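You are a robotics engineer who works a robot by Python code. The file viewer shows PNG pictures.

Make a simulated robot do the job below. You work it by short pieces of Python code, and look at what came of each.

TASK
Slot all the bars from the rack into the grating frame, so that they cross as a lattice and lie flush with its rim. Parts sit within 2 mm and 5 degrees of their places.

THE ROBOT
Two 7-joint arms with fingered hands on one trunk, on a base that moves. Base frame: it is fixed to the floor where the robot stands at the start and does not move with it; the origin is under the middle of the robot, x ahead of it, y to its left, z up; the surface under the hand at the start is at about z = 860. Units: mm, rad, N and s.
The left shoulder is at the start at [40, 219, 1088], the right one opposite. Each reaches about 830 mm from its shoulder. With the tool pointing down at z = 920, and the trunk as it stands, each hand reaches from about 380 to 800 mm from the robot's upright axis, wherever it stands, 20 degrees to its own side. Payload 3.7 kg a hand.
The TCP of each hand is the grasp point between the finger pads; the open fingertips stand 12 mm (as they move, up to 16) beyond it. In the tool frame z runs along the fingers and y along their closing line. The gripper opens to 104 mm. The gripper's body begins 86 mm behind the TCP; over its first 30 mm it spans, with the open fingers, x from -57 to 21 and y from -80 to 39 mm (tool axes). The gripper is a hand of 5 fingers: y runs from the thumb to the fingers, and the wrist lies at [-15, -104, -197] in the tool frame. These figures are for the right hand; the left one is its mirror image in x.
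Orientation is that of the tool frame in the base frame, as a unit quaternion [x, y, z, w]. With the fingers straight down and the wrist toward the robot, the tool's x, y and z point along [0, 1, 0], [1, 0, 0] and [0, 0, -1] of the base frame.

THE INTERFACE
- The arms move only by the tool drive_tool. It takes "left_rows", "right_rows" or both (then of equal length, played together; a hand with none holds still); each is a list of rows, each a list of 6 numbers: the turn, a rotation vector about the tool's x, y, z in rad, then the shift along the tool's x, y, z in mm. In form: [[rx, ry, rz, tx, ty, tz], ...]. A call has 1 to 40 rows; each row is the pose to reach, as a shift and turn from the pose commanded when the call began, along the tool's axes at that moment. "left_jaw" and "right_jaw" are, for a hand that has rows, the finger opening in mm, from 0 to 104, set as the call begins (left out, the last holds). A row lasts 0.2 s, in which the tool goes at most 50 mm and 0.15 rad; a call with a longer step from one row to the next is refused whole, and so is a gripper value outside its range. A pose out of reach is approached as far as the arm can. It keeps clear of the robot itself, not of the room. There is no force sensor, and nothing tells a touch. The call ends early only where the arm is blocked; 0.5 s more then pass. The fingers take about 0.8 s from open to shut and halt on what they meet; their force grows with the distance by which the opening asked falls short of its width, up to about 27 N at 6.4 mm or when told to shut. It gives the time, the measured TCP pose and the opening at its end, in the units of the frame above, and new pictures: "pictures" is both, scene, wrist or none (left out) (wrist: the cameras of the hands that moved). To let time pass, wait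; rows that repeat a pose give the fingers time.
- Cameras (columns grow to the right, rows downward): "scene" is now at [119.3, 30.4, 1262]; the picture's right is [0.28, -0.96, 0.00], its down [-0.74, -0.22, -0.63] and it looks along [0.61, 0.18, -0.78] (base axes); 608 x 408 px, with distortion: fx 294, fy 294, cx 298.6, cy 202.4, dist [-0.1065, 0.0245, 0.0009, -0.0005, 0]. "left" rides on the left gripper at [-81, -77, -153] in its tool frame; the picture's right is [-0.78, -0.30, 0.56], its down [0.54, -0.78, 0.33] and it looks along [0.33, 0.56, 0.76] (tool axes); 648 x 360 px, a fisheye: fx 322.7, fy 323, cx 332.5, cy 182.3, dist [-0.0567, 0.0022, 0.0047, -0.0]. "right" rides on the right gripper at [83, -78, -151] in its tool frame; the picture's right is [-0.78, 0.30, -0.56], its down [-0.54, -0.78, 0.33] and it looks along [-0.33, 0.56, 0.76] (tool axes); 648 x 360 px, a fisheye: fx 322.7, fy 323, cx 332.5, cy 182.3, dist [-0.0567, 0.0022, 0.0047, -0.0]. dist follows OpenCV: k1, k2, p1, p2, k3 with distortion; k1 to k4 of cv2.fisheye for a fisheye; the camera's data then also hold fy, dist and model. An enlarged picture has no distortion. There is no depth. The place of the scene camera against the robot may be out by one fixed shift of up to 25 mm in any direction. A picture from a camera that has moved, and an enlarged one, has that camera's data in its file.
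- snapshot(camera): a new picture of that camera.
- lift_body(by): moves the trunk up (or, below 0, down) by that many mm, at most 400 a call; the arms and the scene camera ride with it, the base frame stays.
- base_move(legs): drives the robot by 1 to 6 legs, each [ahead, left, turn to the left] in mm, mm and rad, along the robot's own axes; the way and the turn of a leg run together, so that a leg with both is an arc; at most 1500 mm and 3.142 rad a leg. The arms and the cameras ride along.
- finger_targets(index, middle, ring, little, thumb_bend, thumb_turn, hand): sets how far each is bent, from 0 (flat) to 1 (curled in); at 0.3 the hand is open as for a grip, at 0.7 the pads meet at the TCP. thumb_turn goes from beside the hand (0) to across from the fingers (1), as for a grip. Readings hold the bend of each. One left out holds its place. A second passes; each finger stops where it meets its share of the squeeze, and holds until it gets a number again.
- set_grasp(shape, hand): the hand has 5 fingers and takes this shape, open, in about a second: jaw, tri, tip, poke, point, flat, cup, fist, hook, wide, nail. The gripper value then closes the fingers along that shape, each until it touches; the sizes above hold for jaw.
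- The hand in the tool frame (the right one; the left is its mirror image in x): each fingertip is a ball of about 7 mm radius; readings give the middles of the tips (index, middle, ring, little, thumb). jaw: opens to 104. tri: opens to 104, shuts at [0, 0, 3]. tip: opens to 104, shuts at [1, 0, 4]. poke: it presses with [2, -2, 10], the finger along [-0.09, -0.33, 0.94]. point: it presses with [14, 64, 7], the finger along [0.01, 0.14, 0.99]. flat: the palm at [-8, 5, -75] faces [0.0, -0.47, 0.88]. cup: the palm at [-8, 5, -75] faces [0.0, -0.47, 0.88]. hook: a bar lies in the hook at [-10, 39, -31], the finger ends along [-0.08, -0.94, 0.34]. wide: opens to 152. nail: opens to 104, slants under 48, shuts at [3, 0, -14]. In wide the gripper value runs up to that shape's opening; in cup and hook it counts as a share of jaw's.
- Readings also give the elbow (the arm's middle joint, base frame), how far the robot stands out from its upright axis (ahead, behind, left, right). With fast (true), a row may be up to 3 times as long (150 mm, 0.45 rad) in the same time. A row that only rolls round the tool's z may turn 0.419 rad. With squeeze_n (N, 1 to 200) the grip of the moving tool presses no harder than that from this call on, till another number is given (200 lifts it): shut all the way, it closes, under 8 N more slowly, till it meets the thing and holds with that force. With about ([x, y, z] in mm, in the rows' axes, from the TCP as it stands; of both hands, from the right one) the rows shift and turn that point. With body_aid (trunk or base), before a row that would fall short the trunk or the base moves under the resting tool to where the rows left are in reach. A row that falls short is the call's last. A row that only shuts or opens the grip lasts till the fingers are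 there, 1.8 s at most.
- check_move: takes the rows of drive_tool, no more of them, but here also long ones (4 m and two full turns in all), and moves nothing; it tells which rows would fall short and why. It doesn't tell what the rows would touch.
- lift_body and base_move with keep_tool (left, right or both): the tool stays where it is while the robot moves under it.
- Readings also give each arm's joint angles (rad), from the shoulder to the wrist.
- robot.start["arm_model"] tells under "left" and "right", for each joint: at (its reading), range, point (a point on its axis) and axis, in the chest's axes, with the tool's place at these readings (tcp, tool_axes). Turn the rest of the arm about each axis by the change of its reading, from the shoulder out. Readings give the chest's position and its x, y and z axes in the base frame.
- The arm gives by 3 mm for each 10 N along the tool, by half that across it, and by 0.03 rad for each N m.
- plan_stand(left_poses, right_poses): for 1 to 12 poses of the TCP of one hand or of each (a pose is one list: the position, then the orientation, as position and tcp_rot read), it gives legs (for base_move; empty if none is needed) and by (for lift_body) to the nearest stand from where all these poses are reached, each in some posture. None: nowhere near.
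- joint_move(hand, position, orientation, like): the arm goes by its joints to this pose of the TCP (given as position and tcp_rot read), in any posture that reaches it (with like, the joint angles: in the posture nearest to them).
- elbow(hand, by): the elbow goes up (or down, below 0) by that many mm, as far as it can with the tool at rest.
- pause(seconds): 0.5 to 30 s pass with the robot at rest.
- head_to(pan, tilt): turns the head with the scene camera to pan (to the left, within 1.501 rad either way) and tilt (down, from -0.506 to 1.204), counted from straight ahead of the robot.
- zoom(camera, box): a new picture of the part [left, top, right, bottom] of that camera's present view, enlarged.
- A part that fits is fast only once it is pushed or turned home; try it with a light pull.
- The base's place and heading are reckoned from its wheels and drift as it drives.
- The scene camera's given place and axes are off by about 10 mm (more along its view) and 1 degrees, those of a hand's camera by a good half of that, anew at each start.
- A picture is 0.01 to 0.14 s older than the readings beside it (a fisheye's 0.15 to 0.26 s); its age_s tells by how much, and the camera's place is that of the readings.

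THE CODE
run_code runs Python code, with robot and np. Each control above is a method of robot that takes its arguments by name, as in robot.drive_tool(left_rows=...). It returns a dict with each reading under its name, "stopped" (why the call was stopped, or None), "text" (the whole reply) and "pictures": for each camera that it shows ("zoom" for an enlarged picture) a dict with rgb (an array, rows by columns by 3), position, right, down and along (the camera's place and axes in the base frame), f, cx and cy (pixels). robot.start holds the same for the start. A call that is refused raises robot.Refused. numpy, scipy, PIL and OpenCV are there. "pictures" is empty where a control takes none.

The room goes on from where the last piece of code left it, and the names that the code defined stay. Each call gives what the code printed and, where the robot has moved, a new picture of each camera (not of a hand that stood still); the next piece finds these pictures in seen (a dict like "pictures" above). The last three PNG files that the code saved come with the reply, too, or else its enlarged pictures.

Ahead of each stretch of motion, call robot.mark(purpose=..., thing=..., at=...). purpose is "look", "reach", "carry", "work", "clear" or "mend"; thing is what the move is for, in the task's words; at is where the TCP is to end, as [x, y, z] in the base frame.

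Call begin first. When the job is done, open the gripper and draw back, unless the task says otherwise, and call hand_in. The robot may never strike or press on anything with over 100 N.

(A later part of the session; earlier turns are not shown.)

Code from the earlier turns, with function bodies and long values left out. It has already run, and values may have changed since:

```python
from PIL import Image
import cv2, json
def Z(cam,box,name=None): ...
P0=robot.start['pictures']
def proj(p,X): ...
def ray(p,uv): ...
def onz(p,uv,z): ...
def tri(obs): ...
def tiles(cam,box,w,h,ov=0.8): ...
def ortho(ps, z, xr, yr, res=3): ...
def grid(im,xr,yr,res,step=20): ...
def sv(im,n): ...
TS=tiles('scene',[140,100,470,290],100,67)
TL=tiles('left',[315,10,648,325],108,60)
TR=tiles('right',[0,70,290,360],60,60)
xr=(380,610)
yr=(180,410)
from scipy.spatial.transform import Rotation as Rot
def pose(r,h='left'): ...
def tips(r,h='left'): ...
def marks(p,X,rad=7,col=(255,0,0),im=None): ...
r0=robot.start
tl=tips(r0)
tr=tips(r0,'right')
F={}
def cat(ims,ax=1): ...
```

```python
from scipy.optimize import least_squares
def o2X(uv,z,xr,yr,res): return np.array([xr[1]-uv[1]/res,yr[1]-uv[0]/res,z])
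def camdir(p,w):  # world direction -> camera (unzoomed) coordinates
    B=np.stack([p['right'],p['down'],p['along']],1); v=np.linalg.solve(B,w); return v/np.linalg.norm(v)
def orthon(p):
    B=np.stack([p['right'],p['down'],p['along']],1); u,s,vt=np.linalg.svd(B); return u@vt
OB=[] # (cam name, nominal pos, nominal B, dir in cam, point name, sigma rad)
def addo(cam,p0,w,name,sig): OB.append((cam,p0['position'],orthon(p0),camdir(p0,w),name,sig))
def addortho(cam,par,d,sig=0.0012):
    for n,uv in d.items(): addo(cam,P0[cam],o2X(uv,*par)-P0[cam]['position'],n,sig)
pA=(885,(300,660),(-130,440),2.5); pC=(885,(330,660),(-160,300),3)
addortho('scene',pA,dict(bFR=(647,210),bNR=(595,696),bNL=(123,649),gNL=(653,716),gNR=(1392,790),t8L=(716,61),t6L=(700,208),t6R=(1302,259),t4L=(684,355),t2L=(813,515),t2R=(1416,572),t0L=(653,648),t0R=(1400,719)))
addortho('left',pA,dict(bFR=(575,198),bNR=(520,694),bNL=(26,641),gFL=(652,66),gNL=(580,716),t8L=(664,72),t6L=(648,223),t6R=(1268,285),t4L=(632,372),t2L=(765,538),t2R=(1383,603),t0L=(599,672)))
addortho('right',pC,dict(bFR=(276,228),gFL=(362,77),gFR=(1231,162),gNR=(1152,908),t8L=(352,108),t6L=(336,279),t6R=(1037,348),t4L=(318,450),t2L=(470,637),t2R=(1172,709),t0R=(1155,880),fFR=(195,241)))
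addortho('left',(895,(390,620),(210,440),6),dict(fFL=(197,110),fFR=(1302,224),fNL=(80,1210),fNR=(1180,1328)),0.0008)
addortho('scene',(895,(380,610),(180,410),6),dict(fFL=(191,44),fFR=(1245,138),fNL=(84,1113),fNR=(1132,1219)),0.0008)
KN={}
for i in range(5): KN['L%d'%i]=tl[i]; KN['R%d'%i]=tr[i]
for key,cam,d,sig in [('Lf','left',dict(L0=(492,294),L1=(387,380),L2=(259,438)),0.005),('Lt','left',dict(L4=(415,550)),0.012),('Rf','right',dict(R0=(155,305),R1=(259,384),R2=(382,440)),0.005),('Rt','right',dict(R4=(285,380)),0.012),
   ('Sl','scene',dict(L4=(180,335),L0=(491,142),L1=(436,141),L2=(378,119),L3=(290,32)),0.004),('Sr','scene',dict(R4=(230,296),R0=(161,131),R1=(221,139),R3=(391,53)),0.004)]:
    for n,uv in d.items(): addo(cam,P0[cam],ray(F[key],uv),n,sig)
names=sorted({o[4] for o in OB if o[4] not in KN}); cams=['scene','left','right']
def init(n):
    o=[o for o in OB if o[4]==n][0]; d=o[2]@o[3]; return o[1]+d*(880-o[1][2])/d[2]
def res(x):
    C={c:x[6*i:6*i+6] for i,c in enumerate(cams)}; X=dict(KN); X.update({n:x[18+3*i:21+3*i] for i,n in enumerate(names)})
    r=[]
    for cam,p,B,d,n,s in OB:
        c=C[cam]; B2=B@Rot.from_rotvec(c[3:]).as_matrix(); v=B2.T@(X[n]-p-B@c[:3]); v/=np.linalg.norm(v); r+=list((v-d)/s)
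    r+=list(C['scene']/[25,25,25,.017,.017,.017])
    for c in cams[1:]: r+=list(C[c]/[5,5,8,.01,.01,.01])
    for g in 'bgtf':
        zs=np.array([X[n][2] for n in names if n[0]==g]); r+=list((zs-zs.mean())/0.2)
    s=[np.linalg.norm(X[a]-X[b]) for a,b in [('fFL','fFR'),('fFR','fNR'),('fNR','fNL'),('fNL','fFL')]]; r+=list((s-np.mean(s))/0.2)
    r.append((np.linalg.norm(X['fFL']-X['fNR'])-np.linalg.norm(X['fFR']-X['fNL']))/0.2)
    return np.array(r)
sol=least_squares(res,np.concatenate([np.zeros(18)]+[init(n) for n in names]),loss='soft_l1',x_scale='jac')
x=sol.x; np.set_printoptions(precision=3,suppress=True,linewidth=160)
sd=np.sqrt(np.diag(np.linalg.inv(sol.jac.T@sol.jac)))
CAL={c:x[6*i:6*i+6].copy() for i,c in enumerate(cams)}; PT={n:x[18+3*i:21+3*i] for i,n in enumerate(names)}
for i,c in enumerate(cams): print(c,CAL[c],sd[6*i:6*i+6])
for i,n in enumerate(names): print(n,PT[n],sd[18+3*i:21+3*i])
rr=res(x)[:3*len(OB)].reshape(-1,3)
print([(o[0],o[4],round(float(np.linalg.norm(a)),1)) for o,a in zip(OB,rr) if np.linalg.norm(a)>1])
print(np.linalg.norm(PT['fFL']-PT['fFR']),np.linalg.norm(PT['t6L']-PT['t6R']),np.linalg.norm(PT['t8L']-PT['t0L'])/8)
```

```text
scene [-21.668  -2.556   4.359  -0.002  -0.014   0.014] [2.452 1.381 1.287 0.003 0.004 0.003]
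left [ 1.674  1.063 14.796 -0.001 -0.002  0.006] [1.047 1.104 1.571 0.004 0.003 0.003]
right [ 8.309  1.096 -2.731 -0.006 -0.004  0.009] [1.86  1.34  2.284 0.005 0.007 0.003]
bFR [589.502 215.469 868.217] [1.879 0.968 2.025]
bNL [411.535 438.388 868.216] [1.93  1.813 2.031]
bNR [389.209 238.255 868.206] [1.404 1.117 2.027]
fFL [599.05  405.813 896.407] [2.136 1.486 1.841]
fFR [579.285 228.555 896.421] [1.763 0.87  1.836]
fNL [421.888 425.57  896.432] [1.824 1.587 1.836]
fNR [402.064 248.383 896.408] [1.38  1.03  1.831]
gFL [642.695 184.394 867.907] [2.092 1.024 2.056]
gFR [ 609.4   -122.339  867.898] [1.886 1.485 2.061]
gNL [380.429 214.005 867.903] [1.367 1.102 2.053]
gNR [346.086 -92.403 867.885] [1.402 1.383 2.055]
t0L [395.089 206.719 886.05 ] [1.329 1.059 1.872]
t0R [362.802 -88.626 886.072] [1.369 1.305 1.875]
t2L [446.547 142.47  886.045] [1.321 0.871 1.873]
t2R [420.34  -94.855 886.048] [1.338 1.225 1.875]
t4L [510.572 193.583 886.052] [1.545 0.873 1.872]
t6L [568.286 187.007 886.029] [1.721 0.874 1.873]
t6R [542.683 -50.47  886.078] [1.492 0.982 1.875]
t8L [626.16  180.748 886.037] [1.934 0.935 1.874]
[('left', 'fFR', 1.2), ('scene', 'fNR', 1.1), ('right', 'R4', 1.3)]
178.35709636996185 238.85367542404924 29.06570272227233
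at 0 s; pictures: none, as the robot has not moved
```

```python
def Rtool(psi,roll=0.,pitch=0.):
    c,s=np.cos(psi),np.sin(psi)
    R=np.array([[-s,c,0],[c,s,0],[0,0,-1.]])
    return R@Rot.from_rotvec([roll,pitch,0]).as_matrix()
CMD={h:list(pose(robot.start,h)) for h in ('left','right')}
for h in CMD: CMD[h][1]=Rtool(0)
def torows(h,poses):
    p0,R0=CMD[h]
    return [list(map(float,list(Rot.from_matrix(R0.T@R).as_rotvec())+list(R0.T@(p-p0)))) for p,R in poses]
PSI=np.radians(-6.33)
for nm,p,ps in [('r0L',[385,112,885],PSI),('r0R',[367,-46,885],PSI),('r8R',[603,-22,885],PSI),('r6R',[538,-92,885],PSI),('r8L',[621,138,885],PSI),
   ('fa',[565,246,905],PSI-np.pi/4),('fb',[436,408,905],PSI-np.pi/4),('fc',[581,391,905],PSI+np.pi/4),('fd',[420,262,905],PSI+np.pi/4)]:
    r=robot.check_move(left_rows=torows('left',[(np.array(p,float)+[0,0,50],Rtool(ps)),(np.array(p,float),Rtool(ps))]))
    print(nm,r['text'])
robot.mark(purpose='reach',thing='first bar in the rack',at=[385,112,885])
r=robot.set_grasp(shape='tri',hand='left'); print(r['text'])
```

```text
r0L every row is in reach
left fingertips at the last pose, as now bent (base frame): [[442.0, 97.0, 883.0], [445.0, 114.0, 882.0], [448.0, 130.0, 886.0], [446.0, 146.0, 905.0], [326.0, 116.0, 884.0]]
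r0R left hand would fall short: row 1, 2 (row 1: joint 1, 2 at its end (1 is at the shoulder); short by 129.0 mm and 0.035 rad; another posture of the arm reaches the last pose; with body_aid the robot looks for a place from which the rows are in reach)
left fingertips at the last pose, as now bent (base frame): [[424.0, -61.0, 883.0], [427.0, -44.0, 882.0], [430.0, -28.0, 886.0], [429.0, -12.0, 905.0], [309.0, -42.0, 884.0]]
r8R left hand would fall short: row 1, 2 (row 1: joint 1, 2 at its end (1 is at the shoulder); short by 158.0 mm and 0.035 rad; another posture of the arm reaches the last pose; with body_aid the robot looks for a place from which the rows are in reach)
left fingertips at the last pose, as now bent (base frame): [[660.0, -37.0, 883.0], [663.0, -20.0, 882.0], [666.0, -3.0, 886.0], [665.0, 12.0, 905.0], [545.0, -18.0, 884.0]]
r6R left hand would fall short: row 1, 2 (row 1: joint 1, 2 at its end (1 is at the shoulder); short by 202.0 mm and 0.052 rad; another posture of the arm reaches the last pose; with body_aid the robot looks for a place from which the rows are in reach)
left fingertips at the last pose, as now bent (base frame): [[595.0, -107.0, 883.0], [598.0, -90.0, 882.0], [601.0, -73.0, 886.0], [600.0, -58.0, 905.0], [480.0, -88.0, 884.0]]
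r8L left hand would fall short: row 1, 2 (row 1: joint 1, 2 at its end (1 is at the shoulder); short by 26.0 mm and 0.0 rad; another posture of the arm reaches the last pose; with body_aid the robot looks for a place from which the rows are in reach)
left fingertips at the last pose, as now bent (base frame): [[678.0, 123.0, 883.0], [681.0, 140.0, 882.0], [684.0, 157.0, 886.0], [682.0, 172.0, 905.0], [562.0, 142.0, 884.0]]
fa every row is in reach
left fingertips at the last pose, as now bent (base frame): [[597.0, 194.0, 903.0], [610.0, 204.0, 902.0], [624.0, 214.0, 906.0], [634.0, 226.0, 925.0], [528.0, 289.0, 904.0]]
fb every row is in reach
left fingertips at the last pose, as now bent (base frame): [[467.0, 356.0, 903.0], [481.0, 366.0, 902.0], [495.0, 376.0, 906.0], [505.0, 388.0, 925.0], [399.0, 451.0, 904.0]]
fc every row is in reach
left fingertips at the last pose, as now bent (base frame): [[630.0, 420.0, 903.0], [620.0, 434.0, 902.0], [610.0, 448.0, 906.0], [598.0, 458.0, 925.0], [535.0, 351.0, 904.0]]
fd every row is in reach
left fingertips at the last pose, as now bent (base frame): [[469.0, 291.0, 903.0], [459.0, 305.0, 902.0], [449.0, 319.0, 906.0], [437.0, 328.0, 925.0], [374.0, 222.0, 904.0]]
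t: 0.9
left_position: [394.8, 299.2, 1138.7]
left_tcp_rot: [0.707, 0.707, -0.002, 0.0]
left_finger_gap: 102.3
left_shape: tri
left_bend: [0.31, 0.3, 0.92, 0.92, 0.3, 0.97]
left_fingertips: [[-8.6, 58.2, 3.3], [9.0, 58.3, 4.2], [25.3, -8.3, -50.4], [35.9, -10.7, -55.0], [0.3, -58.6, 2.0]]
left_joint angles: [-0.049, 2.119, 0.635, 1.995, 1.904, -1.288, 0.723]
left_elbow: [64.7, 484.3, 1261.4]
right_position: [579.2, -59.3, 1116.2]
right_tcp_rot: [0.707, 0.707, -0.002, -0.001]
right_finger_gap: 103.7
right_shape: jaw
right_bend: [0.3, 0.3, 0.3, 0.3, 0.3, 0.97]
right_fingertips: [[5.6, 57.8, 2.2], [-10.9, 59.0, 3.9], [-28.2, 59.2, -0.5], [-43.2, 56.9, -19.0], [-0.5, -58.7, 2.5]]
right_joint angles: [1.78, 0.276, -1.108, 1.299, -2.072, 1.754, -2.264]
right_elbow: [340.4, -288.1, 1162.8]
trunk travel left (down, up): [-325.0, 146.0]
robot x, y, heading: [-1.7, 1.6, -0.003]
stands out: [656.0, 387.0, 564.0, 364.0]
chest position: [1.6, 2.4, 1087.3]
chest axes: [[1.0, 0.0, -0.0014], [0.0, 1.0, -0.0013], [0.0014, 0.0013, 1.0]]
head pan, tilt: [0.288, 0.887]
at 1 s; pictures: scene
```

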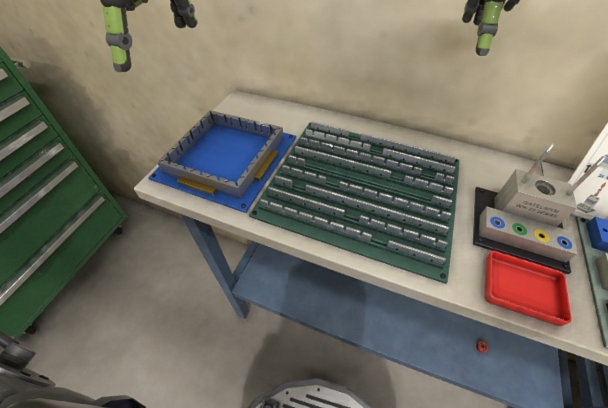

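```python
AM=robot.start['arm_model']; last=r
def fk(q,h='left',chest=np.array([1.6,2.4,1087.3])):
    m=AM[h]; R=np.eye(3); t=np.zeros(3); pts=[]
    for i in range(7):
        a=np.array(m['axis'][i]); pt=np.array(m['point'][i]); pts.append(R@pt+t+chest)
        Ri=Rot.from_rotvec(a/np.linalg.norm(a)*(q[i]-m['at'][i])).as_matrix()
        t=R@(pt-Ri@pt)+t; R=R@Ri
    return R@np.array(m['tcp'])+t+chest, R@np.array(m['tool_axes']).T, np.array(pts)
def ik(p,R,q0,h='left',w=0.5):
    rg=np.array(AM[h]['range'])
    def f(q):
        a,b,_=fk(q,h); return np.concatenate([a-p,200*Rot.from_matrix(b.T@R).as_rotvec(),w*(q-q0)])
    s=least_squares(f,np.clip(q0,rg[:,0]+.01,rg[:,1]-.01),bounds=(rg[:,0],rg[:,1]))
    return s.x,np.linalg.norm(s.fun[:6])
rg=np.array(AM['left']['range'])
rng=np.random.default_rng(0); sols=[]
pH=np.array([385,112,925.])
for i in range(60):
    q0=rng.uniform(rg[:,0],rg[:,1]); q,e=ik(pH,Rtool(PSI),q0)
    if e<0.5: sols.append(q)
sols.sort(key=lambda q:(np.sign(q[5]),q[0]))
for q in sols: print(q, fk(q)[2][3].round(), np.min(np.minimum(q-rg[:,0],rg[:,1]-q)).round(2))
```

```text
[-1.152  2.38   1.273  2.403  1.114 -1.331  1.62 ] [ 264.  425. 1182.] 0.0
[-1.152  2.38   1.273  2.403  1.114 -1.331  1.62 ] [ 264.  425. 1182.] 0.0
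[-0.743  2.566  0.833  2.403  1.154 -0.972  1.802] [ 235.  380. 1281.] 0.0
[-0.743  2.566  0.833  2.403  1.154 -0.972  1.802] [ 235.  380. 1281.] 0.0
[-0.743  2.566  0.833  2.403  1.154 -0.972  1.802] [ 235.  380. 1281.] 0.0
[-0.743  2.566  0.833  2.403  1.154 -0.972  1.802] [ 235.  380. 1281.] 0.0
[-0.743  2.566  0.833  2.403  1.154 -0.972  1.802] [ 235.  380. 1281.] 0.0
[-0.743  2.566  0.833  2.403  1.154 -0.972  1.802] [ 235.  380. 1281.] 0.0
[-0.743  2.566  0.833  2.403  1.154 -0.972  1.802] [ 235.  380. 1281.] 0.0
[ 1.035  0.587 -0.85   2.403  0.818 -2.007  1.167] [281. 384. 961.] 0.0
[ 1.035  0.587 -0.85   2.403  0.818 -2.007  1.167] [281. 384. 961.] 0.0
[ 1.035  0.587 -0.85   2.403  0.818 -2.007  1.167] [281. 384. 961.] 0.0
[ 1.035  0.588 -0.85   2.403  0.818 -2.007  1.167] [281. 384. 961.] 0.0
[ 1.035  0.588 -0.85   2.403  0.818 -2.007  1.167] [281. 384. 961.] 0.0
[ 1.151  0.66  -0.977  2.403  0.889 -1.911  1.257] [283. 402. 993.] 0.1
[ 1.224  0.696 -1.056  2.403  0.924 -1.855  1.304] [ 283.  410. 1012.] 0.11
[ 1.626  0.789 -1.483  2.403  1.048 -1.577  1.488] [ 277.  431. 1104.] 0.11
[ 1.816  0.787 -1.684  2.403  1.086 -1.452  1.557] [ 271.  431. 1144.] 0.11
[ 1.948  0.77  -1.824  2.403  1.107 -1.361  1.604] [ 266.  427. 1173.] 0.11
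[ 2.375  0.593 -2.283  2.403  1.153 -0.997  1.788] [ 237.  385. 1275.] 0.11
[ 2.445  0.538 -2.361  2.403  1.154 -0.918  1.831] [ 230.  370. 1294.] 0.11
[ 2.625  0.335 -2.566  2.403  1.118 -0.665  1.995] [ 204.  314. 1344.] 0.0
[-0.847  2.497  0.947  2.403 -1.992  1.079 -1.396] [ 245.  398. 1254.] 0.07
[-0.743  2.566  0.833  2.403 -1.987  0.972 -1.34 ] [ 235.  380. 1281.] 0.0
[ 1.035  0.588 -0.85   2.403 -2.323  2.007 -1.975] [281. 384. 961.] 0.0
[ 1.341  0.739 -1.181  2.403 -2.172  1.769 -1.775] [ 282.  420. 1040.] 0.11
[ 1.42   0.759 -1.264  2.403 -2.146  1.715 -1.738] [ 281.  425. 1058.] 0.11
[ 1.883  0.78  -1.754  2.403 -2.044  1.407 -1.561] [ 269.  429. 1159.] 0.11
[ 2.186  0.699 -2.077  2.403 -2.002  1.177 -1.445] [ 253.  411. 1227.] 0.11
[ 2.438  0.544 -2.352  2.403 -1.987  0.927 -1.315] [ 231.  372. 1292.] 0.11
[ 2.581  0.395 -2.514  2.403 -2.006  0.735 -1.198] [ 211.  331. 1332.] 0.05
at 1 s; pictures: none, as the robot has not moved
```

```python
qn=np.array([1.816,0.787,-1.684,2.403,1.086,-1.452,1.557])
tests=[('r0L',[385,112,885],PSI),('r0R',[367,-46,885],PSI),('r2L',[451,185,885],PSI),('r1R',[400,-22,885],PSI),('r8R',[603,-22,885],PSI),('r6R',[538,-92,885],PSI),('r8L',[621,138,885],PSI),
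   ('fa',[565,246,905],PSI-np.pi/4),('fb',[436,408,905],PSI-np.pi/4),('fc',[581,391,905],PSI+np.pi/4),('fd',[420,262,905],PSI+np.pi/4)]
for q0 in (qn,np.array([1.883,0.78,-1.754,2.403,-2.044,1.407,-1.561])):
  for nm,p,ps in tests:
    q,e=ik(np.array(p,float),Rtool(ps),q0); print(nm,q,round(e,1),fk(q)[2][3].round(),np.min(np.minimum(q-rg[:,0],rg[:,1]-q)).round(2))
from scipy.spatial.transform import Rotation
L=[list(map(float,p))+list(Rot.from_matrix(Rtool(ps)).as_quat()) for nm,p,ps in tests]
print(robot.plan_stand(left_poses=L)['text'])
```

```text
r0L [ 1.723  0.78  -1.758  2.411  0.933 -1.426  1.603] 0.0 [ 277.  429. 1121.] 0.1
r0R [ 1.707  0.177 -1.703  2.139  1.008 -1.597  1.883] 0.0 [ 353.  256. 1129.] 0.37
r2L [ 1.728  0.999 -1.777  2.215  0.984 -1.201  1.247] 0.0 [ 226.  476. 1114.] 0.3
r1R [ 1.704  0.284 -1.715  2.11   0.988 -1.522  1.77 ] 0.0 [ 348.  290. 1127.] 0.4
r8R [ 1.643  0.181 -1.705  1.307  1.086 -1.16   1.159] 0.0 [ 355.  258. 1109.] 0.58
r6R [ 1.662  0.046 -1.709  1.423  1.045 -1.285  1.387] 0.0 [ 357.  215. 1115.] 0.45
r8L [ 1.646  0.573 -1.709  1.457  1.144 -1.043  0.925] 0.0 [ 317.  376. 1107.] 0.86
fa [ 1.428  0.914 -1.307  1.437  1.724 -1.114 -0.435] 0.0 [ 248.  460. 1064.] 0.89
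fb [ 1.642  1.472 -1.607  1.659  2.03  -1.128 -0.803] 0.0 [  91.  534. 1092.] 0.83
fc [ 1.738  0.982 -1.77   1.544  1.043 -1.319  1.324] 0.0 [ 230.  473. 1117.] 0.69
fd [ 1.787  1.018 -1.764  2.288  1.046 -1.718  1.91 ] 0.0 [ 220.  480. 1124.] 0.22
r0L [ 1.787  0.769 -1.826  2.411 -2.199  1.386 -1.508] 0.0 [ 277.  427. 1136.] 0.1
r0R [ 1.761  0.168 -1.746  2.139 -2.106  1.548 -1.229] 0.0 [ 351.  254. 1145.] 0.37
r2L [ 1.796  0.989 -1.857  2.215 -2.149  1.166 -1.87 ] 0.0 [ 227.  475. 1126.] 0.3
r1R [ 1.758  0.276 -1.763  2.11  -2.128  1.476 -1.342] 0.0 [ 346.  288. 1143.] 0.4
r8R [ 1.677  0.175 -1.757  1.306 -2.019  1.128 -1.965] 0.0 [ 354.  256. 1118.] 0.58
r6R [ 1.699  0.04  -1.757  1.423 -2.059  1.25  -1.735] 0.0 [ 356.  213. 1126.] 0.44
r8L [ 1.687  0.567 -1.774  1.456 -1.967  1.008 -2.2  ] 0.0 [ 317.  374. 1117.] 0.79
fa [ 2.056  0.9   -2.232  1.756 -1.571  0.588 -3.002] 57.0 [ 231.  459. 1176.] 0.0
fb [ 2.5    1.404 -2.566  2.081 -1.786  0.875 -3.002] 100.6 [  91.  531. 1130.] 0.0
fc [ 1.794  0.975 -1.852  1.543 -2.07   1.289 -1.801] 0.0 [ 230.  472. 1126.] 0.71
fd [ 1.859  1.009 -1.847  2.288 -2.077  1.681 -1.211] 0.0 [ 219.  478. 1136.] 0.23
legs: []
by: 0.0
at 1 s; pictures: scene
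```

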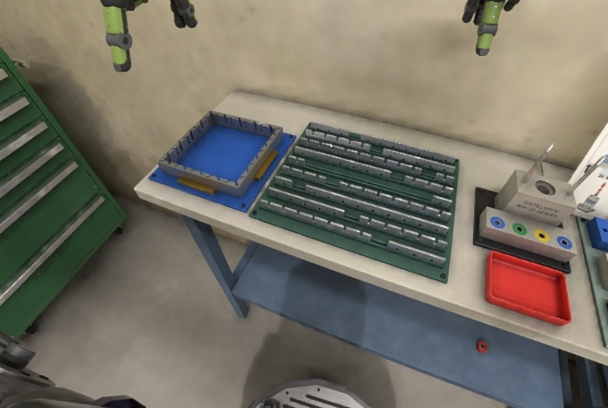

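```python
pT=np.array([386,112,1000.]); qT,e=ik(pT,Rtool(PSI),qn); print(qT,e)
q0=np.array(last['left_joint angles'])
for s in np.linspace(0,1,6): print(fk(q0+(qT-q0)*s)[0].round())
robot.mark(purpose='reach',thing='first bar in the rack',at=[386,112,885])
r=robot.joint_move(hand='left',position=list(map(float,pT)),orientation=list(map(float,Rot.from_matrix(Rtool(PSI)).as_quat())),like=list(map(float,qT)))
print(r['text']); last=r
CMD['left']=[pT.copy(),Rtool(PSI)]
```

```text
[ 1.966  0.786 -1.545  2.327  1.345 -1.514  1.449] 0.0006903267870478402
[ 394.  297. 1141.]
[ 377.  360. 1098.]
[ 385.  332. 1044.]
[ 400.  245. 1017.]
[ 395.  154. 1009.]
[ 386.  112. 1000.]
t: 5.2
left_position: [387.5, 114.1, 998.3]
left_tcp_rot: [0.744, 0.668, -0.001, 0.0]
left_finger_gap: 102.3
left_shape: tri
left_bend: [0.31, 0.3, 0.95, 0.96, 0.3, 0.97]
left_fingertips: [[-8.6, 58.2, 3.3], [9.0, 58.3, 4.2], [25.2, -7.1, -54.5], [36.3, -9.6, -62.3], [0.1, -60.0, 1.7]]
left_joint angles: [1.922, 0.789, -1.489, 2.332, 1.333, -1.555, 1.44]
left_elbow: [263.6, 432.6, 1172.4]
right_position: [578.6, -59.4, 1116.2]
right_tcp_rot: [0.707, 0.707, -0.001, 0.0]
right_finger_gap: 103.7
right_shape: jaw
right_bend: [0.3, 0.3, 0.3, 0.3, 0.3, 0.97]
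right_fingertips: [[5.6, 57.8, 2.2], [-10.9, 59.0, 3.9], [-28.2, 59.2, -0.5], [-43.2, 56.9, -19.0], [-0.5, -58.7, 2.5]]
right_joint angles: [1.778, 0.274, -1.103, 1.304, -2.073, 1.759, -2.262]
right_elbow: [339.7, -287.3, 1161.7]
trunk travel left (down, up): [-325.0, 146.0]
robot x, y, heading: [-1.7, 1.6, -0.003]
stands out: [655.0, 386.0, 496.0, 365.0]
chest position: [2.2, 0.9, 1088.0]
chest axes: [[1.0, 0.0, -0.002], [0.0, 1.0, -0.0007], [0.002, 0.0007, 1.0]]
head pan, tilt: [0.288, 0.887]
at 5 s; pictures: scene, left
```

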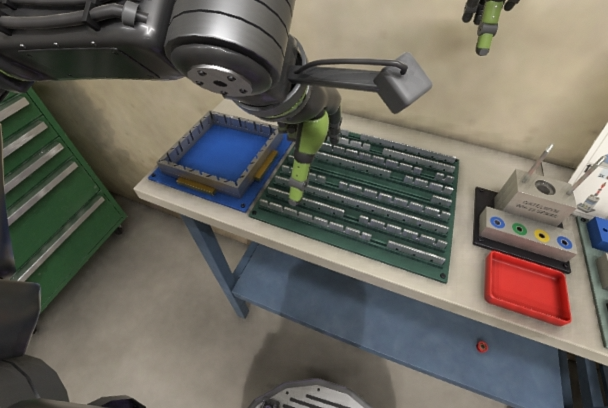

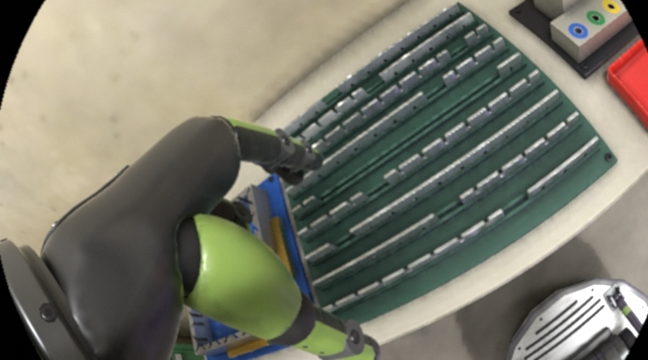

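```python
def corr(p,par,c):
    B=orthon(par); Rw=B@Rot.from_rotvec(c[3:]).as_matrix()@B.T
    q=dict(p); q['position']=p['position']+B@c[:3]
    for k in ('right','down','along'): q[k]=Rw@p[k]
    return q
V={}
V['L0']=dict(cam='left',par=P0['left'],tiles=TL,r=robot.start)
V['R0']=dict(cam='right',par=P0['right'],tiles=TR,r=robot.start)
V['S0']=dict(cam='scene',par=P0['scene'],tiles=TS,r=robot.start)
s=robot.snapshot(camera='left'); print(s.keys())
V['L1']=dict(cam='left',par=s['pictures']['left'],tiles=tiles('left',[255,0,630,350],62,62),r=last)
def ct(v): return [corr(p,v['par'],CAL[v['cam']]) for p in v['tiles']]
xr=(330,660);yr=(-140,260)
sv(grid(ortho(ct(V['L1']),886,xr,yr,3.5),xr,yr,3.5),'z1.png')
p,R=pose(last); print(R.T@(V['L1']['par']['position']-p), R.T@orthon(V['L1']['par']))
p,R=pose(robot.start); print(R.T@(V['L0']['par']['position']-p), R.T@orthon(V['L0']['par']))
print(last['left_tcp_rot'],last['left_position'])
```

```text
dict_keys(['stopped', 'text', 'taken', 'pictures'])
[ -83.152  -77.952 -152.472] [[-0.775  0.536  0.334]
 [-0.296 -0.775  0.558]
 [ 0.558  0.334  0.76 ]]
[ -83.433  -75.3   -152.965] [[-0.775  0.535  0.336]
 [-0.296 -0.778  0.555]
 [ 0.558  0.331  0.761]]
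[0.744, 0.668, -0.001, 0.0] [387.5, 114.1, 998.3]
at 5 s; pictures: z1.png
```

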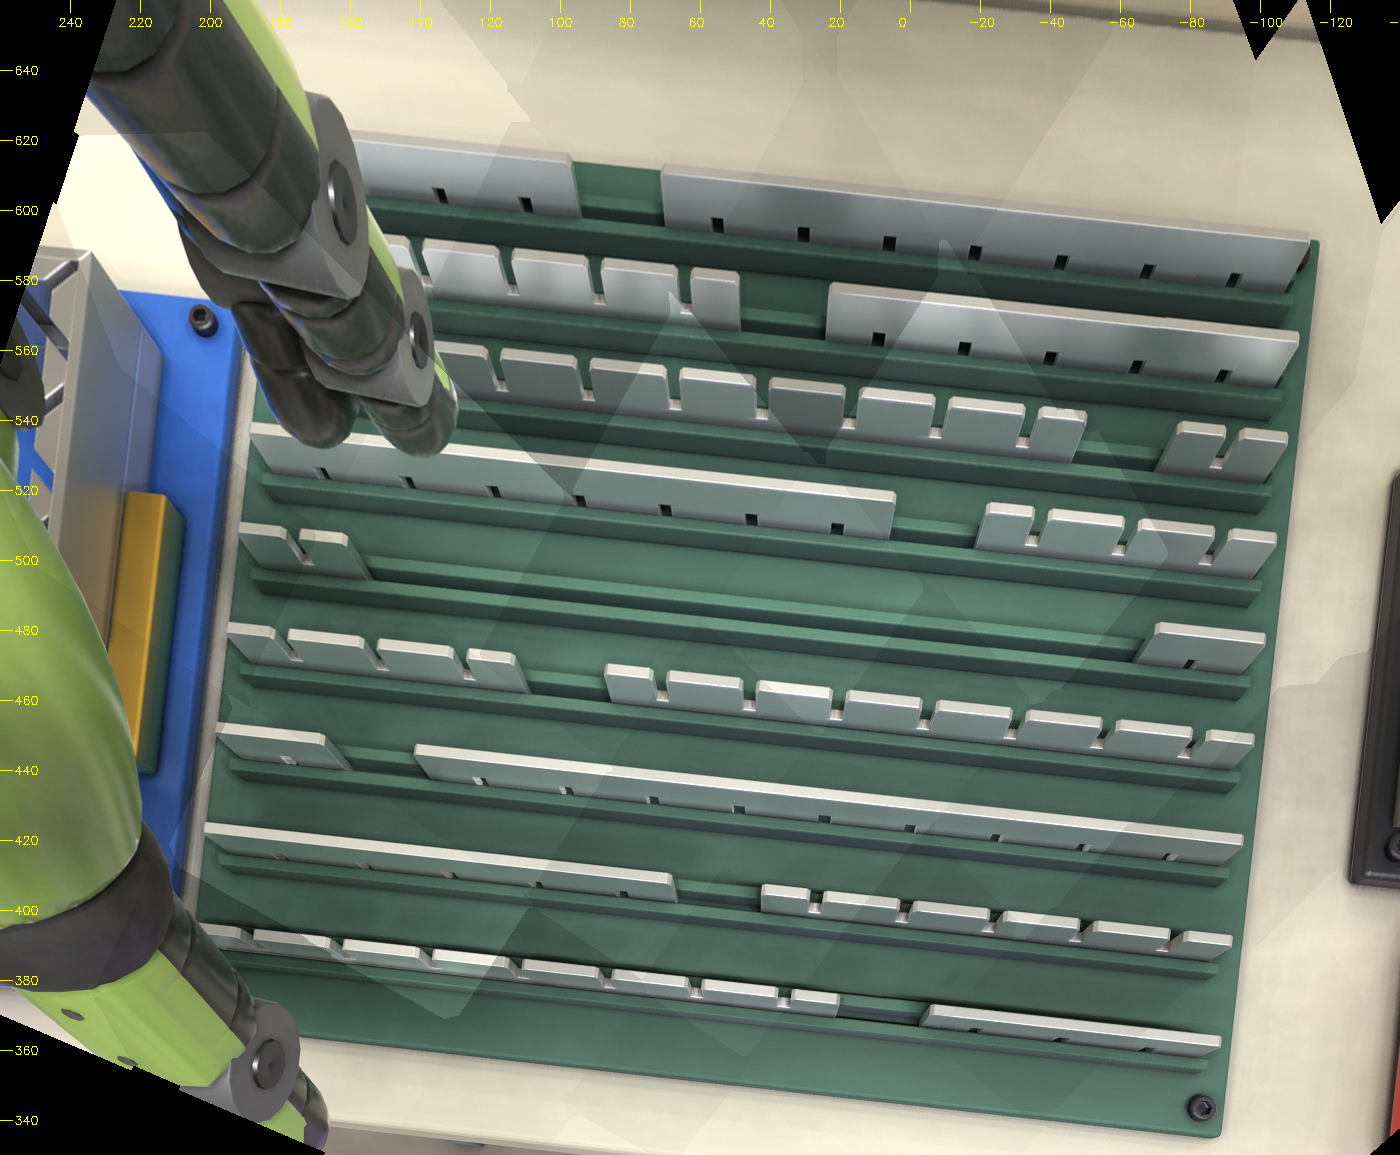

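```python
def zat(cam,par,X,size=54,c=None):
    c=CAL[cam] if c is None else c
    pc=corr(par,par,c); uv=proj(pc,np.array(X,float)); h,w=par['rgb'].shape[:2]
    sx=size; sy=size if cam!='scene' else size*2/3
    x0=int(round(np.clip(uv[0]-sx/2,0,w-sx))); y0=int(round(np.clip(uv[1]-sy/2,0,h-sy)))
    return Z(cam,[x0,y0,x0+sx,y0+sy])
par=V['L1']['par']
a=[zat('left',par,X,50) for X in ([375,32,882],[402,35,882],[470,80,880],[538,-90,880])]
print(a[0]['f'])
sv(cat([cat([a[0]['rgb'],a[1]['rgb']]),cat([a[2]['rgb'],a[3]['rgb']])],0),'z1.png')
```

```text
2417.3
at 5 s; pictures: z1.png
```

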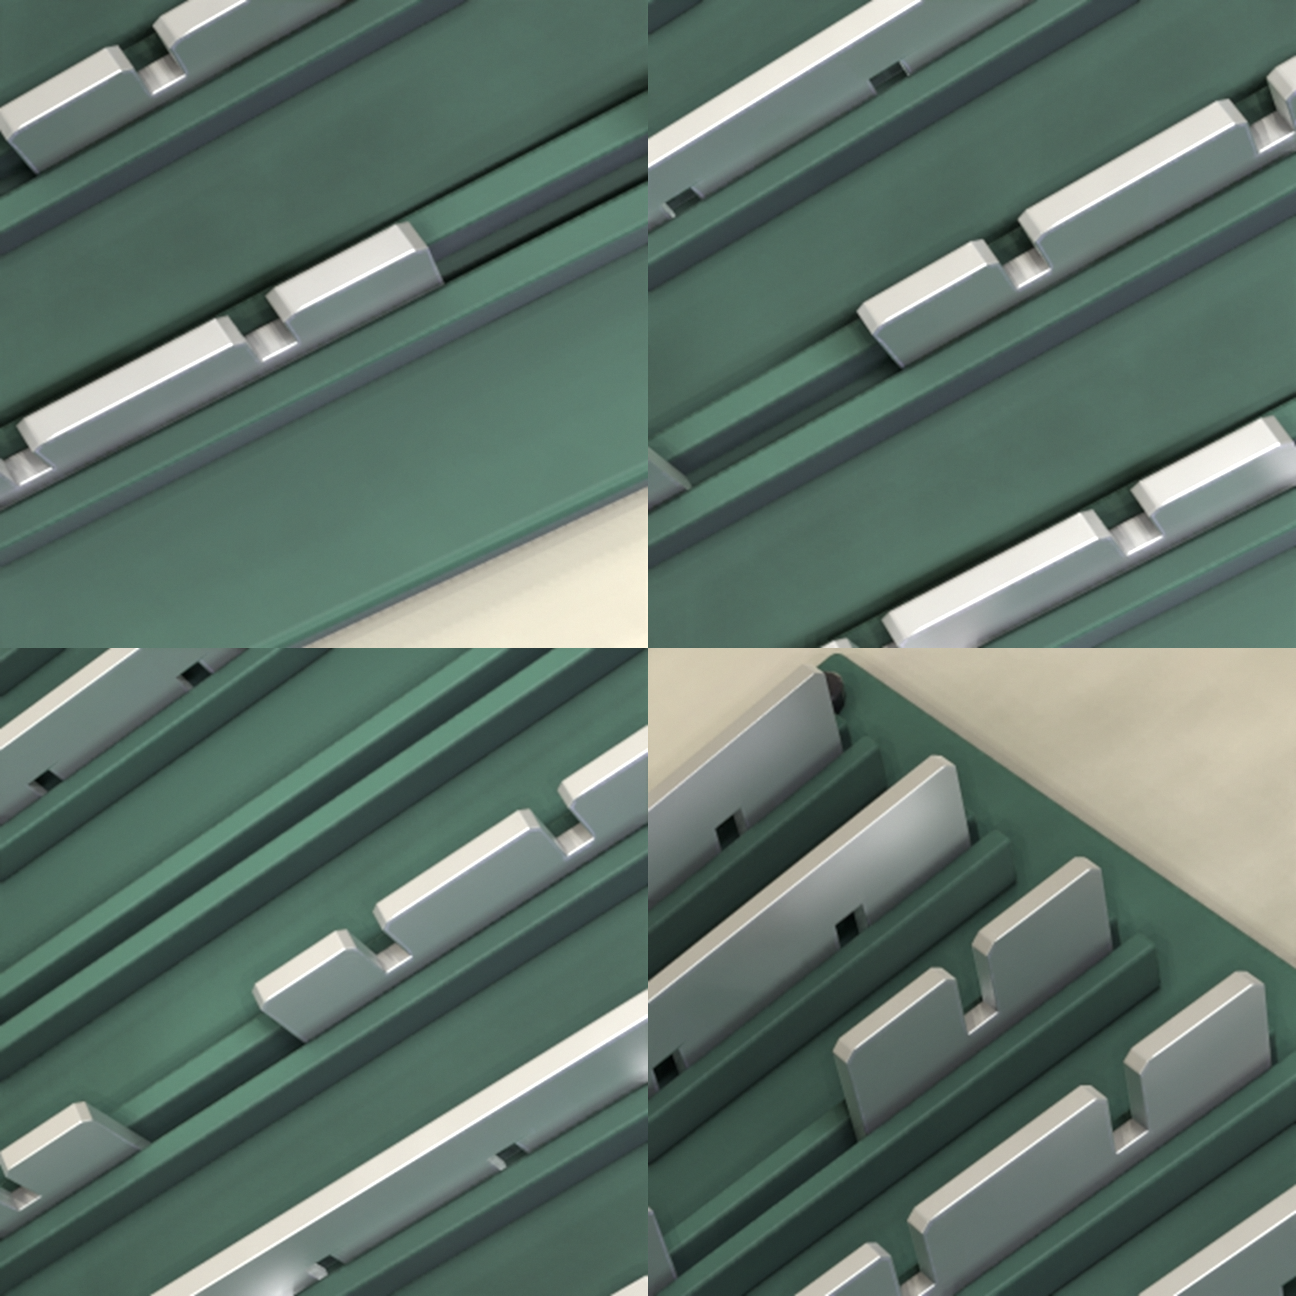

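```python
src=r'''
import numpy as np, cv2
from scipy.spatial.transform import Rotation as Rot
from scipy.optimize import least_squares
from scipy.ndimage import map_coordinates
K=6
def campx(par,Xc):
    x,y,z=Xc[...,0],Xc[...,1],Xc[...,2]
    if par['model']=='radial':
        k1,k2,p1,p2,k3=par['dist']; a=x/z;b=y/z;r2=a*a+b*b
        s=1+k1*r2+k2*r2**2+k3*r2**3
        u=par['cx']+par['f']*(a*s+2*p1*a*b+p2*(r2+2*a*a)); v=par['cy']+par['fy']*(b*s+p1*(r2+2*b*b)+2*p2*a*b)
    else:
        r=np.hypot(x,y)+1e-12; th=np.arctan2(r,z); k=par['dist']
        td=th*(1+k[0]*th**2+k[1]*th**4+k[2]*th**6+k[3]*th**8)
        u=par['cx']+par['f']*td*x/r; v=par['cy']+par['fy']*td*y/r
    return np.stack([u*K,v*K],-1)
_DIR={}
def dirs(par):
    key=par['model']
    if key not in _DIR:
        h,w=par['rgb'].shape[:2]
        U,Vv=np.meshgrid(np.arange(w*K)/K,np.arange(h*K)/K)
        a=(U-par['cx'])/par['f']; b=(Vv-par['cy'])/par['fy']
        if key=='radial':
            k1,k2,p1,p2,k3=par['dist']; x=a.copy(); y=b.copy()
            for i in range(12):
                r2=x*x+y*y; s=1+k1*r2+k2*r2**2
                x,y=(a-2*p1*x*y-p2*(r2+2*x*x))/s,(b-p1*(r2+2*y*y)-2*p2*x*y)/s
            D=np.stack([x,y,np.ones_like(x)],-1)
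        else:
            td=np.hypot(a,b)+1e-12; th=td.copy(); k=par['dist']
            for i in range(10): th=td/(1+k[0]*th**2+k[1]*th**4+k[2]*th**6+k[3]*th**8)
            D=np.stack([np.sin(th)*a/td,np.sin(th)*b/td,np.cos(th)],-1)
        _DIR[key]=D.astype(np.float32)
    return _DIR[key]
def orthon(p):
    B=np.stack([p['right'],p['down'],p['along']],1); u,s,vt=np.linalg.svd(B); return u@vt
def bigimg(par,tiles):
    D=dirs(par); H,W=D.shape[:2]; B=orthon(par)
    base=cv2.warpAffine(par['rgb'],np.array([[K,0,0],[0,K,0.]]),(W,H),flags=cv2.INTER_CUBIC).astype(np.float32)
    acc=np.zeros((H,W,3),np.float32); wt=np.zeros((H,W),np.float32)
    for t in tiles:
        h,w=t['rgb'].shape[:2]; Bt=orthon(t); M=Bt.T@B
        g=np.linspace(0,1,5); cs=np.array([[(a*w-t['cx'])/t['f'],(b*h-t['cy'])/t['f'],1] for a in g for b in g])
        uv=campx(par,cs@M); x0,y0=np.maximum(uv.min(0).astype(int)-2,0); x1,y1=np.minimum(uv.max(0).astype(int)+2,[W,H])
        if x1<=x0 or y1<=y0: continue
        d=D[y0:y1,x0:x1]@M.T.astype(np.float32)
        u=(t['cx']+t['f']*d[...,0]/d[...,2]).astype(np.float32); v=(t['cy']+t['f']*d[...,1]/d[...,2]).astype(np.float32)
        sc=np.clip(np.minimum(np.minimum(u,w-1-u),np.minimum(v,h-1-v))-2,0,None)**2
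        sm=t['f']/(K*par['f'])
        rgb=cv2.GaussianBlur(t['rgb'],(0,0),0.4*sm) if sm>1.15 else t['rgb']
        im=cv2.remap(rgb,u,v,cv2.INTER_CUBIC).astype(np.float32); m=sc>0
        if m.sum()<100: continue
        im*=base[y0:y1,x0:x1][m].mean()/max(im[m].mean(),1)
        acc[y0:y1,x0:x1]+=im*sc[...,None]; wt[y0:y1,x0:x1]+=sc
    m=wt>0; out=base.copy(); out[m]=acc[m]/wt[m][:,None]
    return np.clip(out,0,255).astype(np.uint8),m
# ---------- models
def barprofile(n,up,G):
    L=(n-1)*G['p']+2*G['e']; c=G['c']; H=G['H']; w=G['w']; nd=G['nd']
    xs=(np.arange(n)-(n-1)/2)*G['p']
    P=[(-L/2,-c),(-L/2+c,0)]
    for x in xs: P+=[(x-w/2-c,0),(x-w/2,-c),(x-w/2,-nd),(x+w/2,-nd),(x+w/2,-c),(x+w/2+c,0)]
    P+=[(L/2-c,0),(L/2,-c),(L/2,-H+c),(L/2-c,-H),(-L/2+c,-H),(-L/2,-H+c)]
    P=np.array(P)
    if not up: P[:,1]=-H-P[:,1]
    return P
def baredges(n,up,G):
    # local: x across (thickness), y along, z up, origin top middle
    P=barprofile(n,up,G); Q=np.roll(P,-1,0); t=G['t']/2; o=np.ones((len(P),1))
    A0=np.hstack([-t*o,P]);A1=np.hstack([t*o,P]);B0=np.hstack([-t*o,Q]);B1=np.hstack([t*o,Q])
    return np.concatenate([np.stack([A0,B0],1),np.stack([A1,B1],1),np.stack([A0,A1],1)])
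def barinside(X,n,up,G,m=0.05):
    L=(n-1)*G['p']+2*G['e']; y=X[...,1]; z=X[...,2] if up else -G['H']-X[...,2]
    ins=(np.abs(X[...,0])<G['t']/2-m)&(np.abs(y)<L/2-m)&(z<-m)&(z>-G['H']+m)
    k=np.clip(np.round(y/G['p']),-(n-1)//2,(n-1)//2); dy=np.abs(y-k*G['p'])-G['w']/2
    ins&=~((dy<m)&(z>-G['nd']-m)); ins&=(dy-z>G['c']+m)|(z<-G['c'])
    ins&=(L/2-np.abs(y)-z>G['c']+m)&(L/2-np.abs(y)+z+G['H']>G['c']+m)
    return ins
def Rz(a): return np.array([[np.cos(a),-np.sin(a),0],[np.sin(a),np.cos(a),0],[0,0,1.]])
def frameedges(G):
    A,Bk,I,p,w,c,H,Hf=G['A']/2,G['B']/2,G['I']/2,G['p'],G['sw'],G['sc'],G['sd'],G['Hf']; q=np.sqrt(2)
    E=[[(A,-A,0),(A,A,0)],[(A,A,0),(A,A,-Hf)],[(A,-A,-Hf),(A,-A*.45,-Hf)],[(A,A,-Hf),(A,A*.45,-Hf)],[(I,-I,-Hf),(I,I,-Hf)]]
    # wall at a=+I..B ; slots b=sg*(k*p*q - a)
    mouths=[]
    for sg in (1,-1):
        for k in range(0,5):
            b=lambda a,o: sg*((k*p+o)*q-a)
            if k==0:
                E.append([(I,b(I,w/2+c),0),(Bk,b(Bk,w/2+c),0)]); E.append([(I,b(I,w/2),-c),(I,b(I,w/2),-H)])
                mouths.append(b(I,w/2+c)); continue
            for s in (1,-1):
                E.append([(I,b(I,s*(w/2+c)),0),(Bk,b(Bk,s*(w/2+c)),0)])
                E.append([(I,b(I,s*w/2),-c),(I,b(I,s*w/2),-H)])
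                mouths.append(b(I,s*(w/2+c)))
            E.append([(Bk,b(Bk,w/2),0),(Bk,b(Bk,-w/2),0)])
            E.append([(I,b(I,w/2),-H),(I,b(I,-w/2),-H)])
    m=np.sort(mouths)
    for i in range(0,len(m),2): E.append([(I,m[i],0),(I,m[i+1],0)])
    E=np.array(E,float)
    return np.concatenate([E@Rz(i*np.pi/2).T for i in range(4)])
def frameinside(X,G,m=0.05):
    a,b,z=X[...,0],X[...,1],X[...,2]; r=np.maximum(np.abs(a),np.abs(b)); p=G['p']
    ins=(r<G['A']/2-m)&(r>G['I']/2+m)&(z<-m)
    s=(a+b)/np.sqrt(2); d=(a-b)/np.sqrt(2); hw=G['sw']/2+np.clip(z+G['sc'],0,None)+m
    sl=(np.abs(s-np.round(s/p)*p)<hw)|(np.abs(d-np.round(d/p)*p)<hw)
    return ins&~(sl&(r<G['B']/2+m)&(z>-G['sd']-m))
def samples(E,step=3.,margin=0.6):
    L=np.linalg.norm(E[:,1]-E[:,0],axis=1); idx=[];fr=[]
    for i,l in enumerate(L):
        if l<1.3: continue
        n=max(1,int(round((l-2*margin)/step))); f=(margin+(np.arange(n)+.5)/n*(l-2*margin))/l
        idx+=[i]*n; fr+=list(f)
    return np.array(idx),np.array(fr)
def pts(E,idx,fr): return E[idx,0]+(E[idx,1]-E[idx,0])*fr[:,None]
_ST=np.concatenate([np.arange(0.25,6,0.25),np.arange(6,60,0.8)])
def visible(X,cpos,inside):
    d=cpos-X; d/=np.linalg.norm(d,axis=1)[:,None]
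    return ~inside(X[:,None]+d[:,None]*_ST[None,:,None]).any(1)
def search(img,mask,uv,tn,rng,thr=3.0):
    n=np.stack([-tn[:,1],tn[:,0]],1); R=int(np.ceil(rng))+3; s=np.arange(-R,R+.1,0.5); a=np.arange(-3,3.1,1.5)
    H,W=mask.shape
    P=uv[:,None,None]+n[:,None,None]*s[None,:,None,None]+tn[:,None,None]*a[None,None,:,None]
    sh=P.shape[:3]; P2=P.reshape(sh[0],-1,2).astype(np.float32)
    v=cv2.remap(img,P2[...,0],P2[...,1],cv2.INTER_LINEAR).astype(np.float32).reshape(sh+(3,)).mean(2)
    v=np.sqrt(v+10)*20
    from scipy.ndimage import gaussian_filter1d
    g=np.linalg.norm(gaussian_filter1d(v,1.8,axis=1,order=1,mode='nearest'),axis=2)*2/np.sqrt(3)
    pk=np.zeros_like(g,bool); pk[:,1:-1]=(g[:,1:-1]>g[:,:-2])&(g[:,1:-1]>=g[:,2:])
    sc=np.sqrt(g)*np.exp(-0.5*(s/(0.8*rng))**2)*pk*(np.abs(s)<=rng)*(g>thr)
    j=sc.argmax(1); ii=np.arange(len(j)); ok=sc[ii,j]>0; j=np.clip(j,1,len(s)-2)
    den=g[ii,j-1]-2*g[ii,j]+g[ii,j+1]; off=s[j]+0.25*(g[ii,j-1]-g[ii,j+1])/np.where(np.abs(den)<1e-6,-1,den)
    ui=np.round(uv).astype(int); inb=(ui[:,0]>R)&(ui[:,0]<W-R)&(ui[:,1]>R)&(ui[:,1]<H-R)
    ok&=inb; ok[ok]&=mask[ui[ok,1],ui[ok,0]]
    return ok,uv+n*off[:,None],n,g[ii,j]
'''
open('vis.py','w').write(src); exec(src)
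import time; t0=time.time()
for k,v in V.items():
    v['img'],v['mask']=bigimg(v['par'],v['tiles'])
print(time.time()-t0)
sv(V['L1']['img'][::3,::3],'z1.png')
```

```text
31.055567741394043
at 5 s; pictures: z1.png
```

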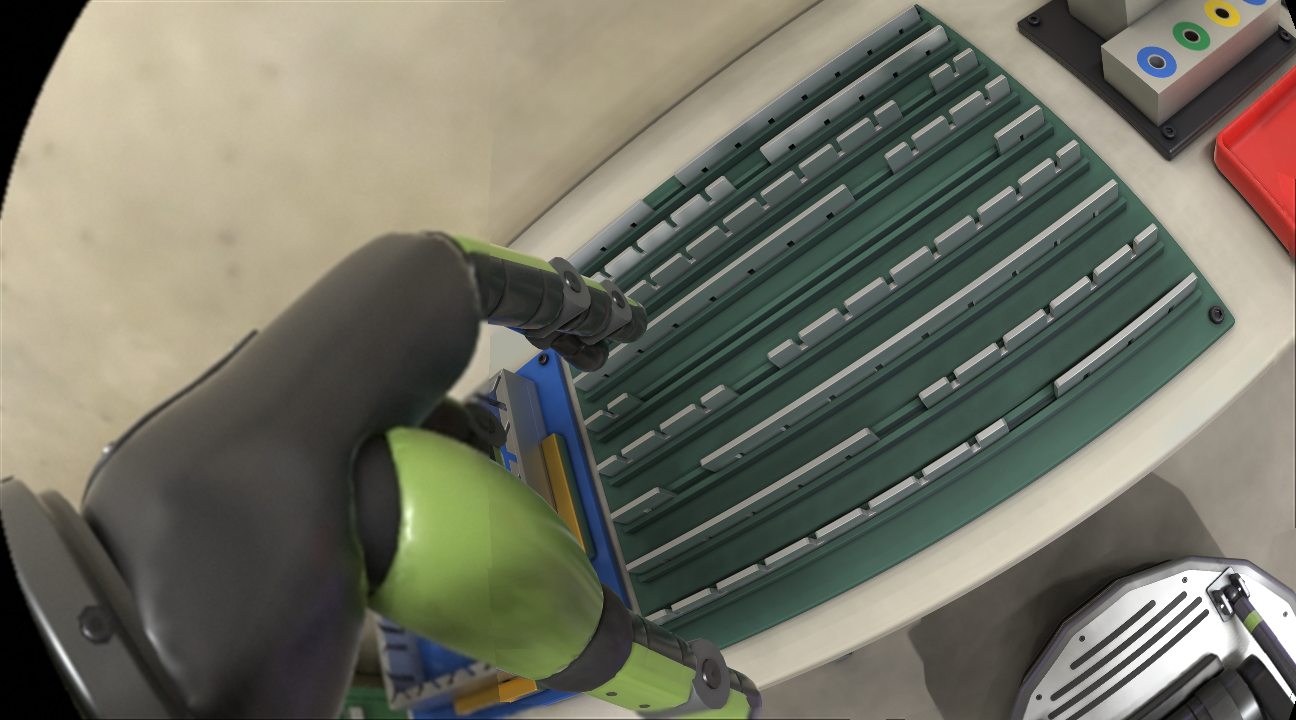

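```python
def campose(v,c=None):
    c=CAL[v['cam']] if c is None else c; B=orthon(v['par'])
    return v['par']['position']+B@c[:3],B@Rot.from_rotvec(c[3:]).as_matrix()
for k,v in V.items(): v['c']=CAL[v['cam']].copy()
v=V['L1']; cp,cB=campose(v)
d=dict(gNR=(1202,1106),bFR=(202,318),t0R=(1221,1041),t2R=(1242,838),t2L=(415,749),t6R=(1086,412),t4L=(240,525),fFR=(91,251))
uv={n:campx(v['par'],(o2X(u,886,(330,660),(-140,260),3.5)-cp)@cB) for n,u in d.items()}
def f(c):
    cp,cB=campose(v,c); return np.concatenate([campx(v['par'],(PT[n]-cp)@cB)-uv[n] for n in d])
s=least_squares(f,v['c'],x_scale=[1,1,1,.003,.003,.003]); v['c']=s.x; print(s.x,s.fun.round(1))
BARS={}
for k,(a,b) in enumerate([('U7','D3'),('D5','U5'),('D1','D9'),('U3','U7'),('U1','D1'),('D7','U3'),('U9','U1'),('U5','D5'),('D3','D7')]):
    for side,x in (('L',a),('R',b)): BARS['%d%s'%(k,side)]=dict(row=k,side=1 if side=='L' else -1,up=x[0]=='U',n=int(x[1]))
G=dict(p=25.9,e=15.8,c=1.0,H=20.,w=3.7,nd=10.2,t=3.0,A=178.4,B=171.,I=159.5,sw=3.7,sc=0.5,sd=20.,Hf=31.,
       rx=0,ry=0,rz=886.,rpsi=np.radians(-6.3),rp=29.06,rW=297.1,fx=500.6,fy=327.1,fz=896.4,fpsi=np.radians(-6.35),rail=13.5)
m=(PT['t0L']+PT['t0R'])/2; G['rx'],G['ry']=m[0],m[1]
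for b in BARS: G['du'+b]=0.;G['dv'+b]=0.
def barlen(n,G): return (n-1)*G['p']+2*G['e']
def rackpos(b,G):
    B=BARS[b]; return np.array([B['row']*G['rp']+G['du'+b],B['side']*(G['rW']-barlen(B['n'],G))/2+G['dv'+b],0])
def sceneedges(G):
    Rr=Rz(G['rpsi']); o=np.array([G['rx'],G['ry'],G['rz']])
    E=[(baredges(B['n'],B['up'],G)+rackpos(b,G))@Rr.T+o for b,B in BARS.items()]
    E.append(frameedges(G)@Rz(G['fpsi']).T+[G['fx'],G['fy'],G['fz']])
    return np.concatenate(E)
def sceneinside(X,G):
    Y=(X-[G['rx'],G['ry'],G['rz']])@Rz(G['rpsi']); ins=np.zeros(X.shape[:-1],bool)
    row=np.round(Y[...,0]/G['rp'])
    inr=(row>=0)&(row<=8)&(np.abs(Y[...,1])<G['rW']/2+2)
    near=inr&(np.abs(Y[...,0]-row*G['rp'])<2.5)&(Y[...,2]<0)
    for b,B in BARS.items():
        m=near&(row==B['row']); ins[m]|=barinside(Y[m]-rackpos(b,G),B['n'],B['up'],G)
    ins|=inr&(np.abs(Y[...,0]-row*G['rp'])<5.5)&(Y[...,2]<-G['rail']+0.7)
    Y=(X-[G['fx'],G['fy'],G['fz']])@Rz(G['fpsi']); m=(np.abs(Y[...,:2]).max(-1)<G['A']/2)&(Y[...,2]<0)
    ins[m]|=frameinside(Y[m],G)
    return ins
def polymask(v,polys,scale):
    for P in polys: 
        m=np.zeros(v['mask'].shape,np.uint8); cv2.fillPoly(m,[(np.array(P)*scale).astype(np.int32)],1); v['mask']=v['mask']&(m==0)
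polymask(V['L1'],[[(0,200),(470,225),(560,250),(655,305),(650,345),(605,380),(520,345),(490,370),(515,430),(520,480),(590,540),(640,610),(730,635),(775,720),(0,720)]],3)
E0=sceneedges(G); IDX,FR=samples(E0,4.); print(len(IDX))
for k,v in V.items():
    cp,cB=campose(v,v['c']); X=pts(E0,IDX,FR)
    v['vis']=np.concatenate([visible(X[i:i+2000],cp,lambda Y:sceneinside(Y,G)) for i in range(0,len(X),2000)])
    print(k,v['vis'].sum())
def match(v,E,idx,fr,cp,cB,rng,minlen=1.5):
    X=pts(E,idx,fr); T=E[idx,1]-E[idx,0]; T/=np.linalg.norm(T,axis=1)[:,None]
    uv=campx(v['par'],(X-cp)@cB); tn=campx(v['par'],(X+0.2*T-cp)@cB)-uv; l=np.linalg.norm(tn,axis=1); tn/=l[:,None]
    ok,m,n,g=search(v['img'],v['mask'],uv,tn,rng)
    ok&=l*5>minlen*0.6
    return idx[ok],fr[ok],m[ok],n[ok]
def BA(keys,views,rng,prior):
    E=sceneedges(G); M={}
    for k in views:
        v=V[k]; cp,cB=campose(v,v['c']); M[k]=match(v,E,IDX[v['vis']],FR[v['vis']],cp,cB,rng)
    x0=np.concatenate([[G[k] for k in keys]]+[V[k]['c'] for k in views]); nk=len(keys); cache={}
    def f(x):
        g=dict(G); g.update(zip(keys,x[:nk])); key=x[:nk].tobytes()
        if key not in cache: cache[key]=sceneedges(g)
        E=cache[key]; r=[]
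        for i,k in enumerate(views):
            idx,fr,m,n=M[k]; cp,cB=campose(V[k],x[nk+6*i:nk+6*i+6])
            e=((campx(V[k]['par'],(pts(E,idx,fr)-cp)@cB)-m)*n).sum(1)
            sg=max(rng/4,0.8); r.append(np.sign(e)*np.sqrt(np.log1p((e/sg)**2))*0.5)
        r.append(prior(g,{k:x[nk+6*i:nk+6*i+6] for i,k in enumerate(views)}))
        return np.concatenate(r)
    s=least_squares(f,x0,x_scale='jac',max_nfev=8)
    G.update(zip(keys,s.x[:nk]))
    for i,k in enumerate(views): V[k]['c']=s.x[nk+6*i:nk+6*i+6]
    return {k:len(M[k][0]) for k in views},s.cost
def prior(g,C):
    r=list((C['L0']-CAL['left'])/[1,1,1,.01,.01,.01])+[(g['p']-25.9)/0.1]
    r+=[g['du'+b]/0.2 for b in BARS]+[g['dv'+b]/0.5 for b in BARS]
    return np.array(r)
t0=time.time()
k1=['p','e','rx','ry','rz','rpsi','rp','rW','fx','fy','fz','fpsi','A','B','I']
for rng in (6,4): print(BA(k1,list(V),rng,prior),time.time()-t0)
k2=k1+['w','nd','t','sw','sc','sd','Hf','c','H']
for rng in (4,3): print(BA(k2,list(V),rng,prior),time.time()-t0)
print({k:round(float(G[k]),3) for k in k2}); 
for k in V: print(k,V[k]['c'])
```

```text
[ 2.283  0.469 13.079 -0.003 -0.007  0.008] [ 0.9  1.1  0.7 -0.8 -2.8 -1.5  0.8  0.3 -0.1 -0.7  1.4 -1.  -0.5  3.7 -0.4 -1.2]
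5268
L0 2916
R0 2953
S0 2891
L1 2872
({'L0': 2770, 'R0': 1838, 'S0': 2881, 'L1': 1914}, np.float64(404.5971463967803)) 2.5959415435791016
({'L0': 2750, 'R0': 1833, 'S0': 2881, 'L1': 1903}, np.float64(465.95079069202006)) 5.027113199234009
({'L0': 2748, 'R0': 1837, 'S0': 2881, 'L1': 1898}, np.float64(298.8493488936932)) 8.324842691421509
({'L0': 2723, 'R0': 1832, 'S0': 2867, 'L1': 1891}, np.float64(339.42620888888257)) 11.278844118118286
{'p': 25.899, 'e': 15.933, 'rx': 379.38, 'ry': 60.945, 'rz': 888.347, 'rpsi': -0.112, 'rp': 28.883, 'rW': 296.83, 'fx': 500.667, 'fy': 328.04, 'fz': 898.22, 'fpsi': -0.112, 'A': 178.265, 'B': 171.703, 'I': 159.14, 'w': 3.764, 'nd': 10.226, 't': 3.178, 'sw': 3.655, 'sc': -0.027, 'sd': 19.036, 'Hf': 29.439, 'c': 1.036, 'H': 19.81}
L0 [ 1.661  1.047 14.798 -0.001 -0.005  0.006]
R0 [ 7.823  0.721 -2.466 -0.007 -0.008  0.012]
S0 [-21.968  -3.66    5.937   0.     -0.015   0.013]
L1 [-0.001  1.428 13.503 -0.    -0.007  0.007]
at 5 s; pictures: none, as the robot has not moved
```

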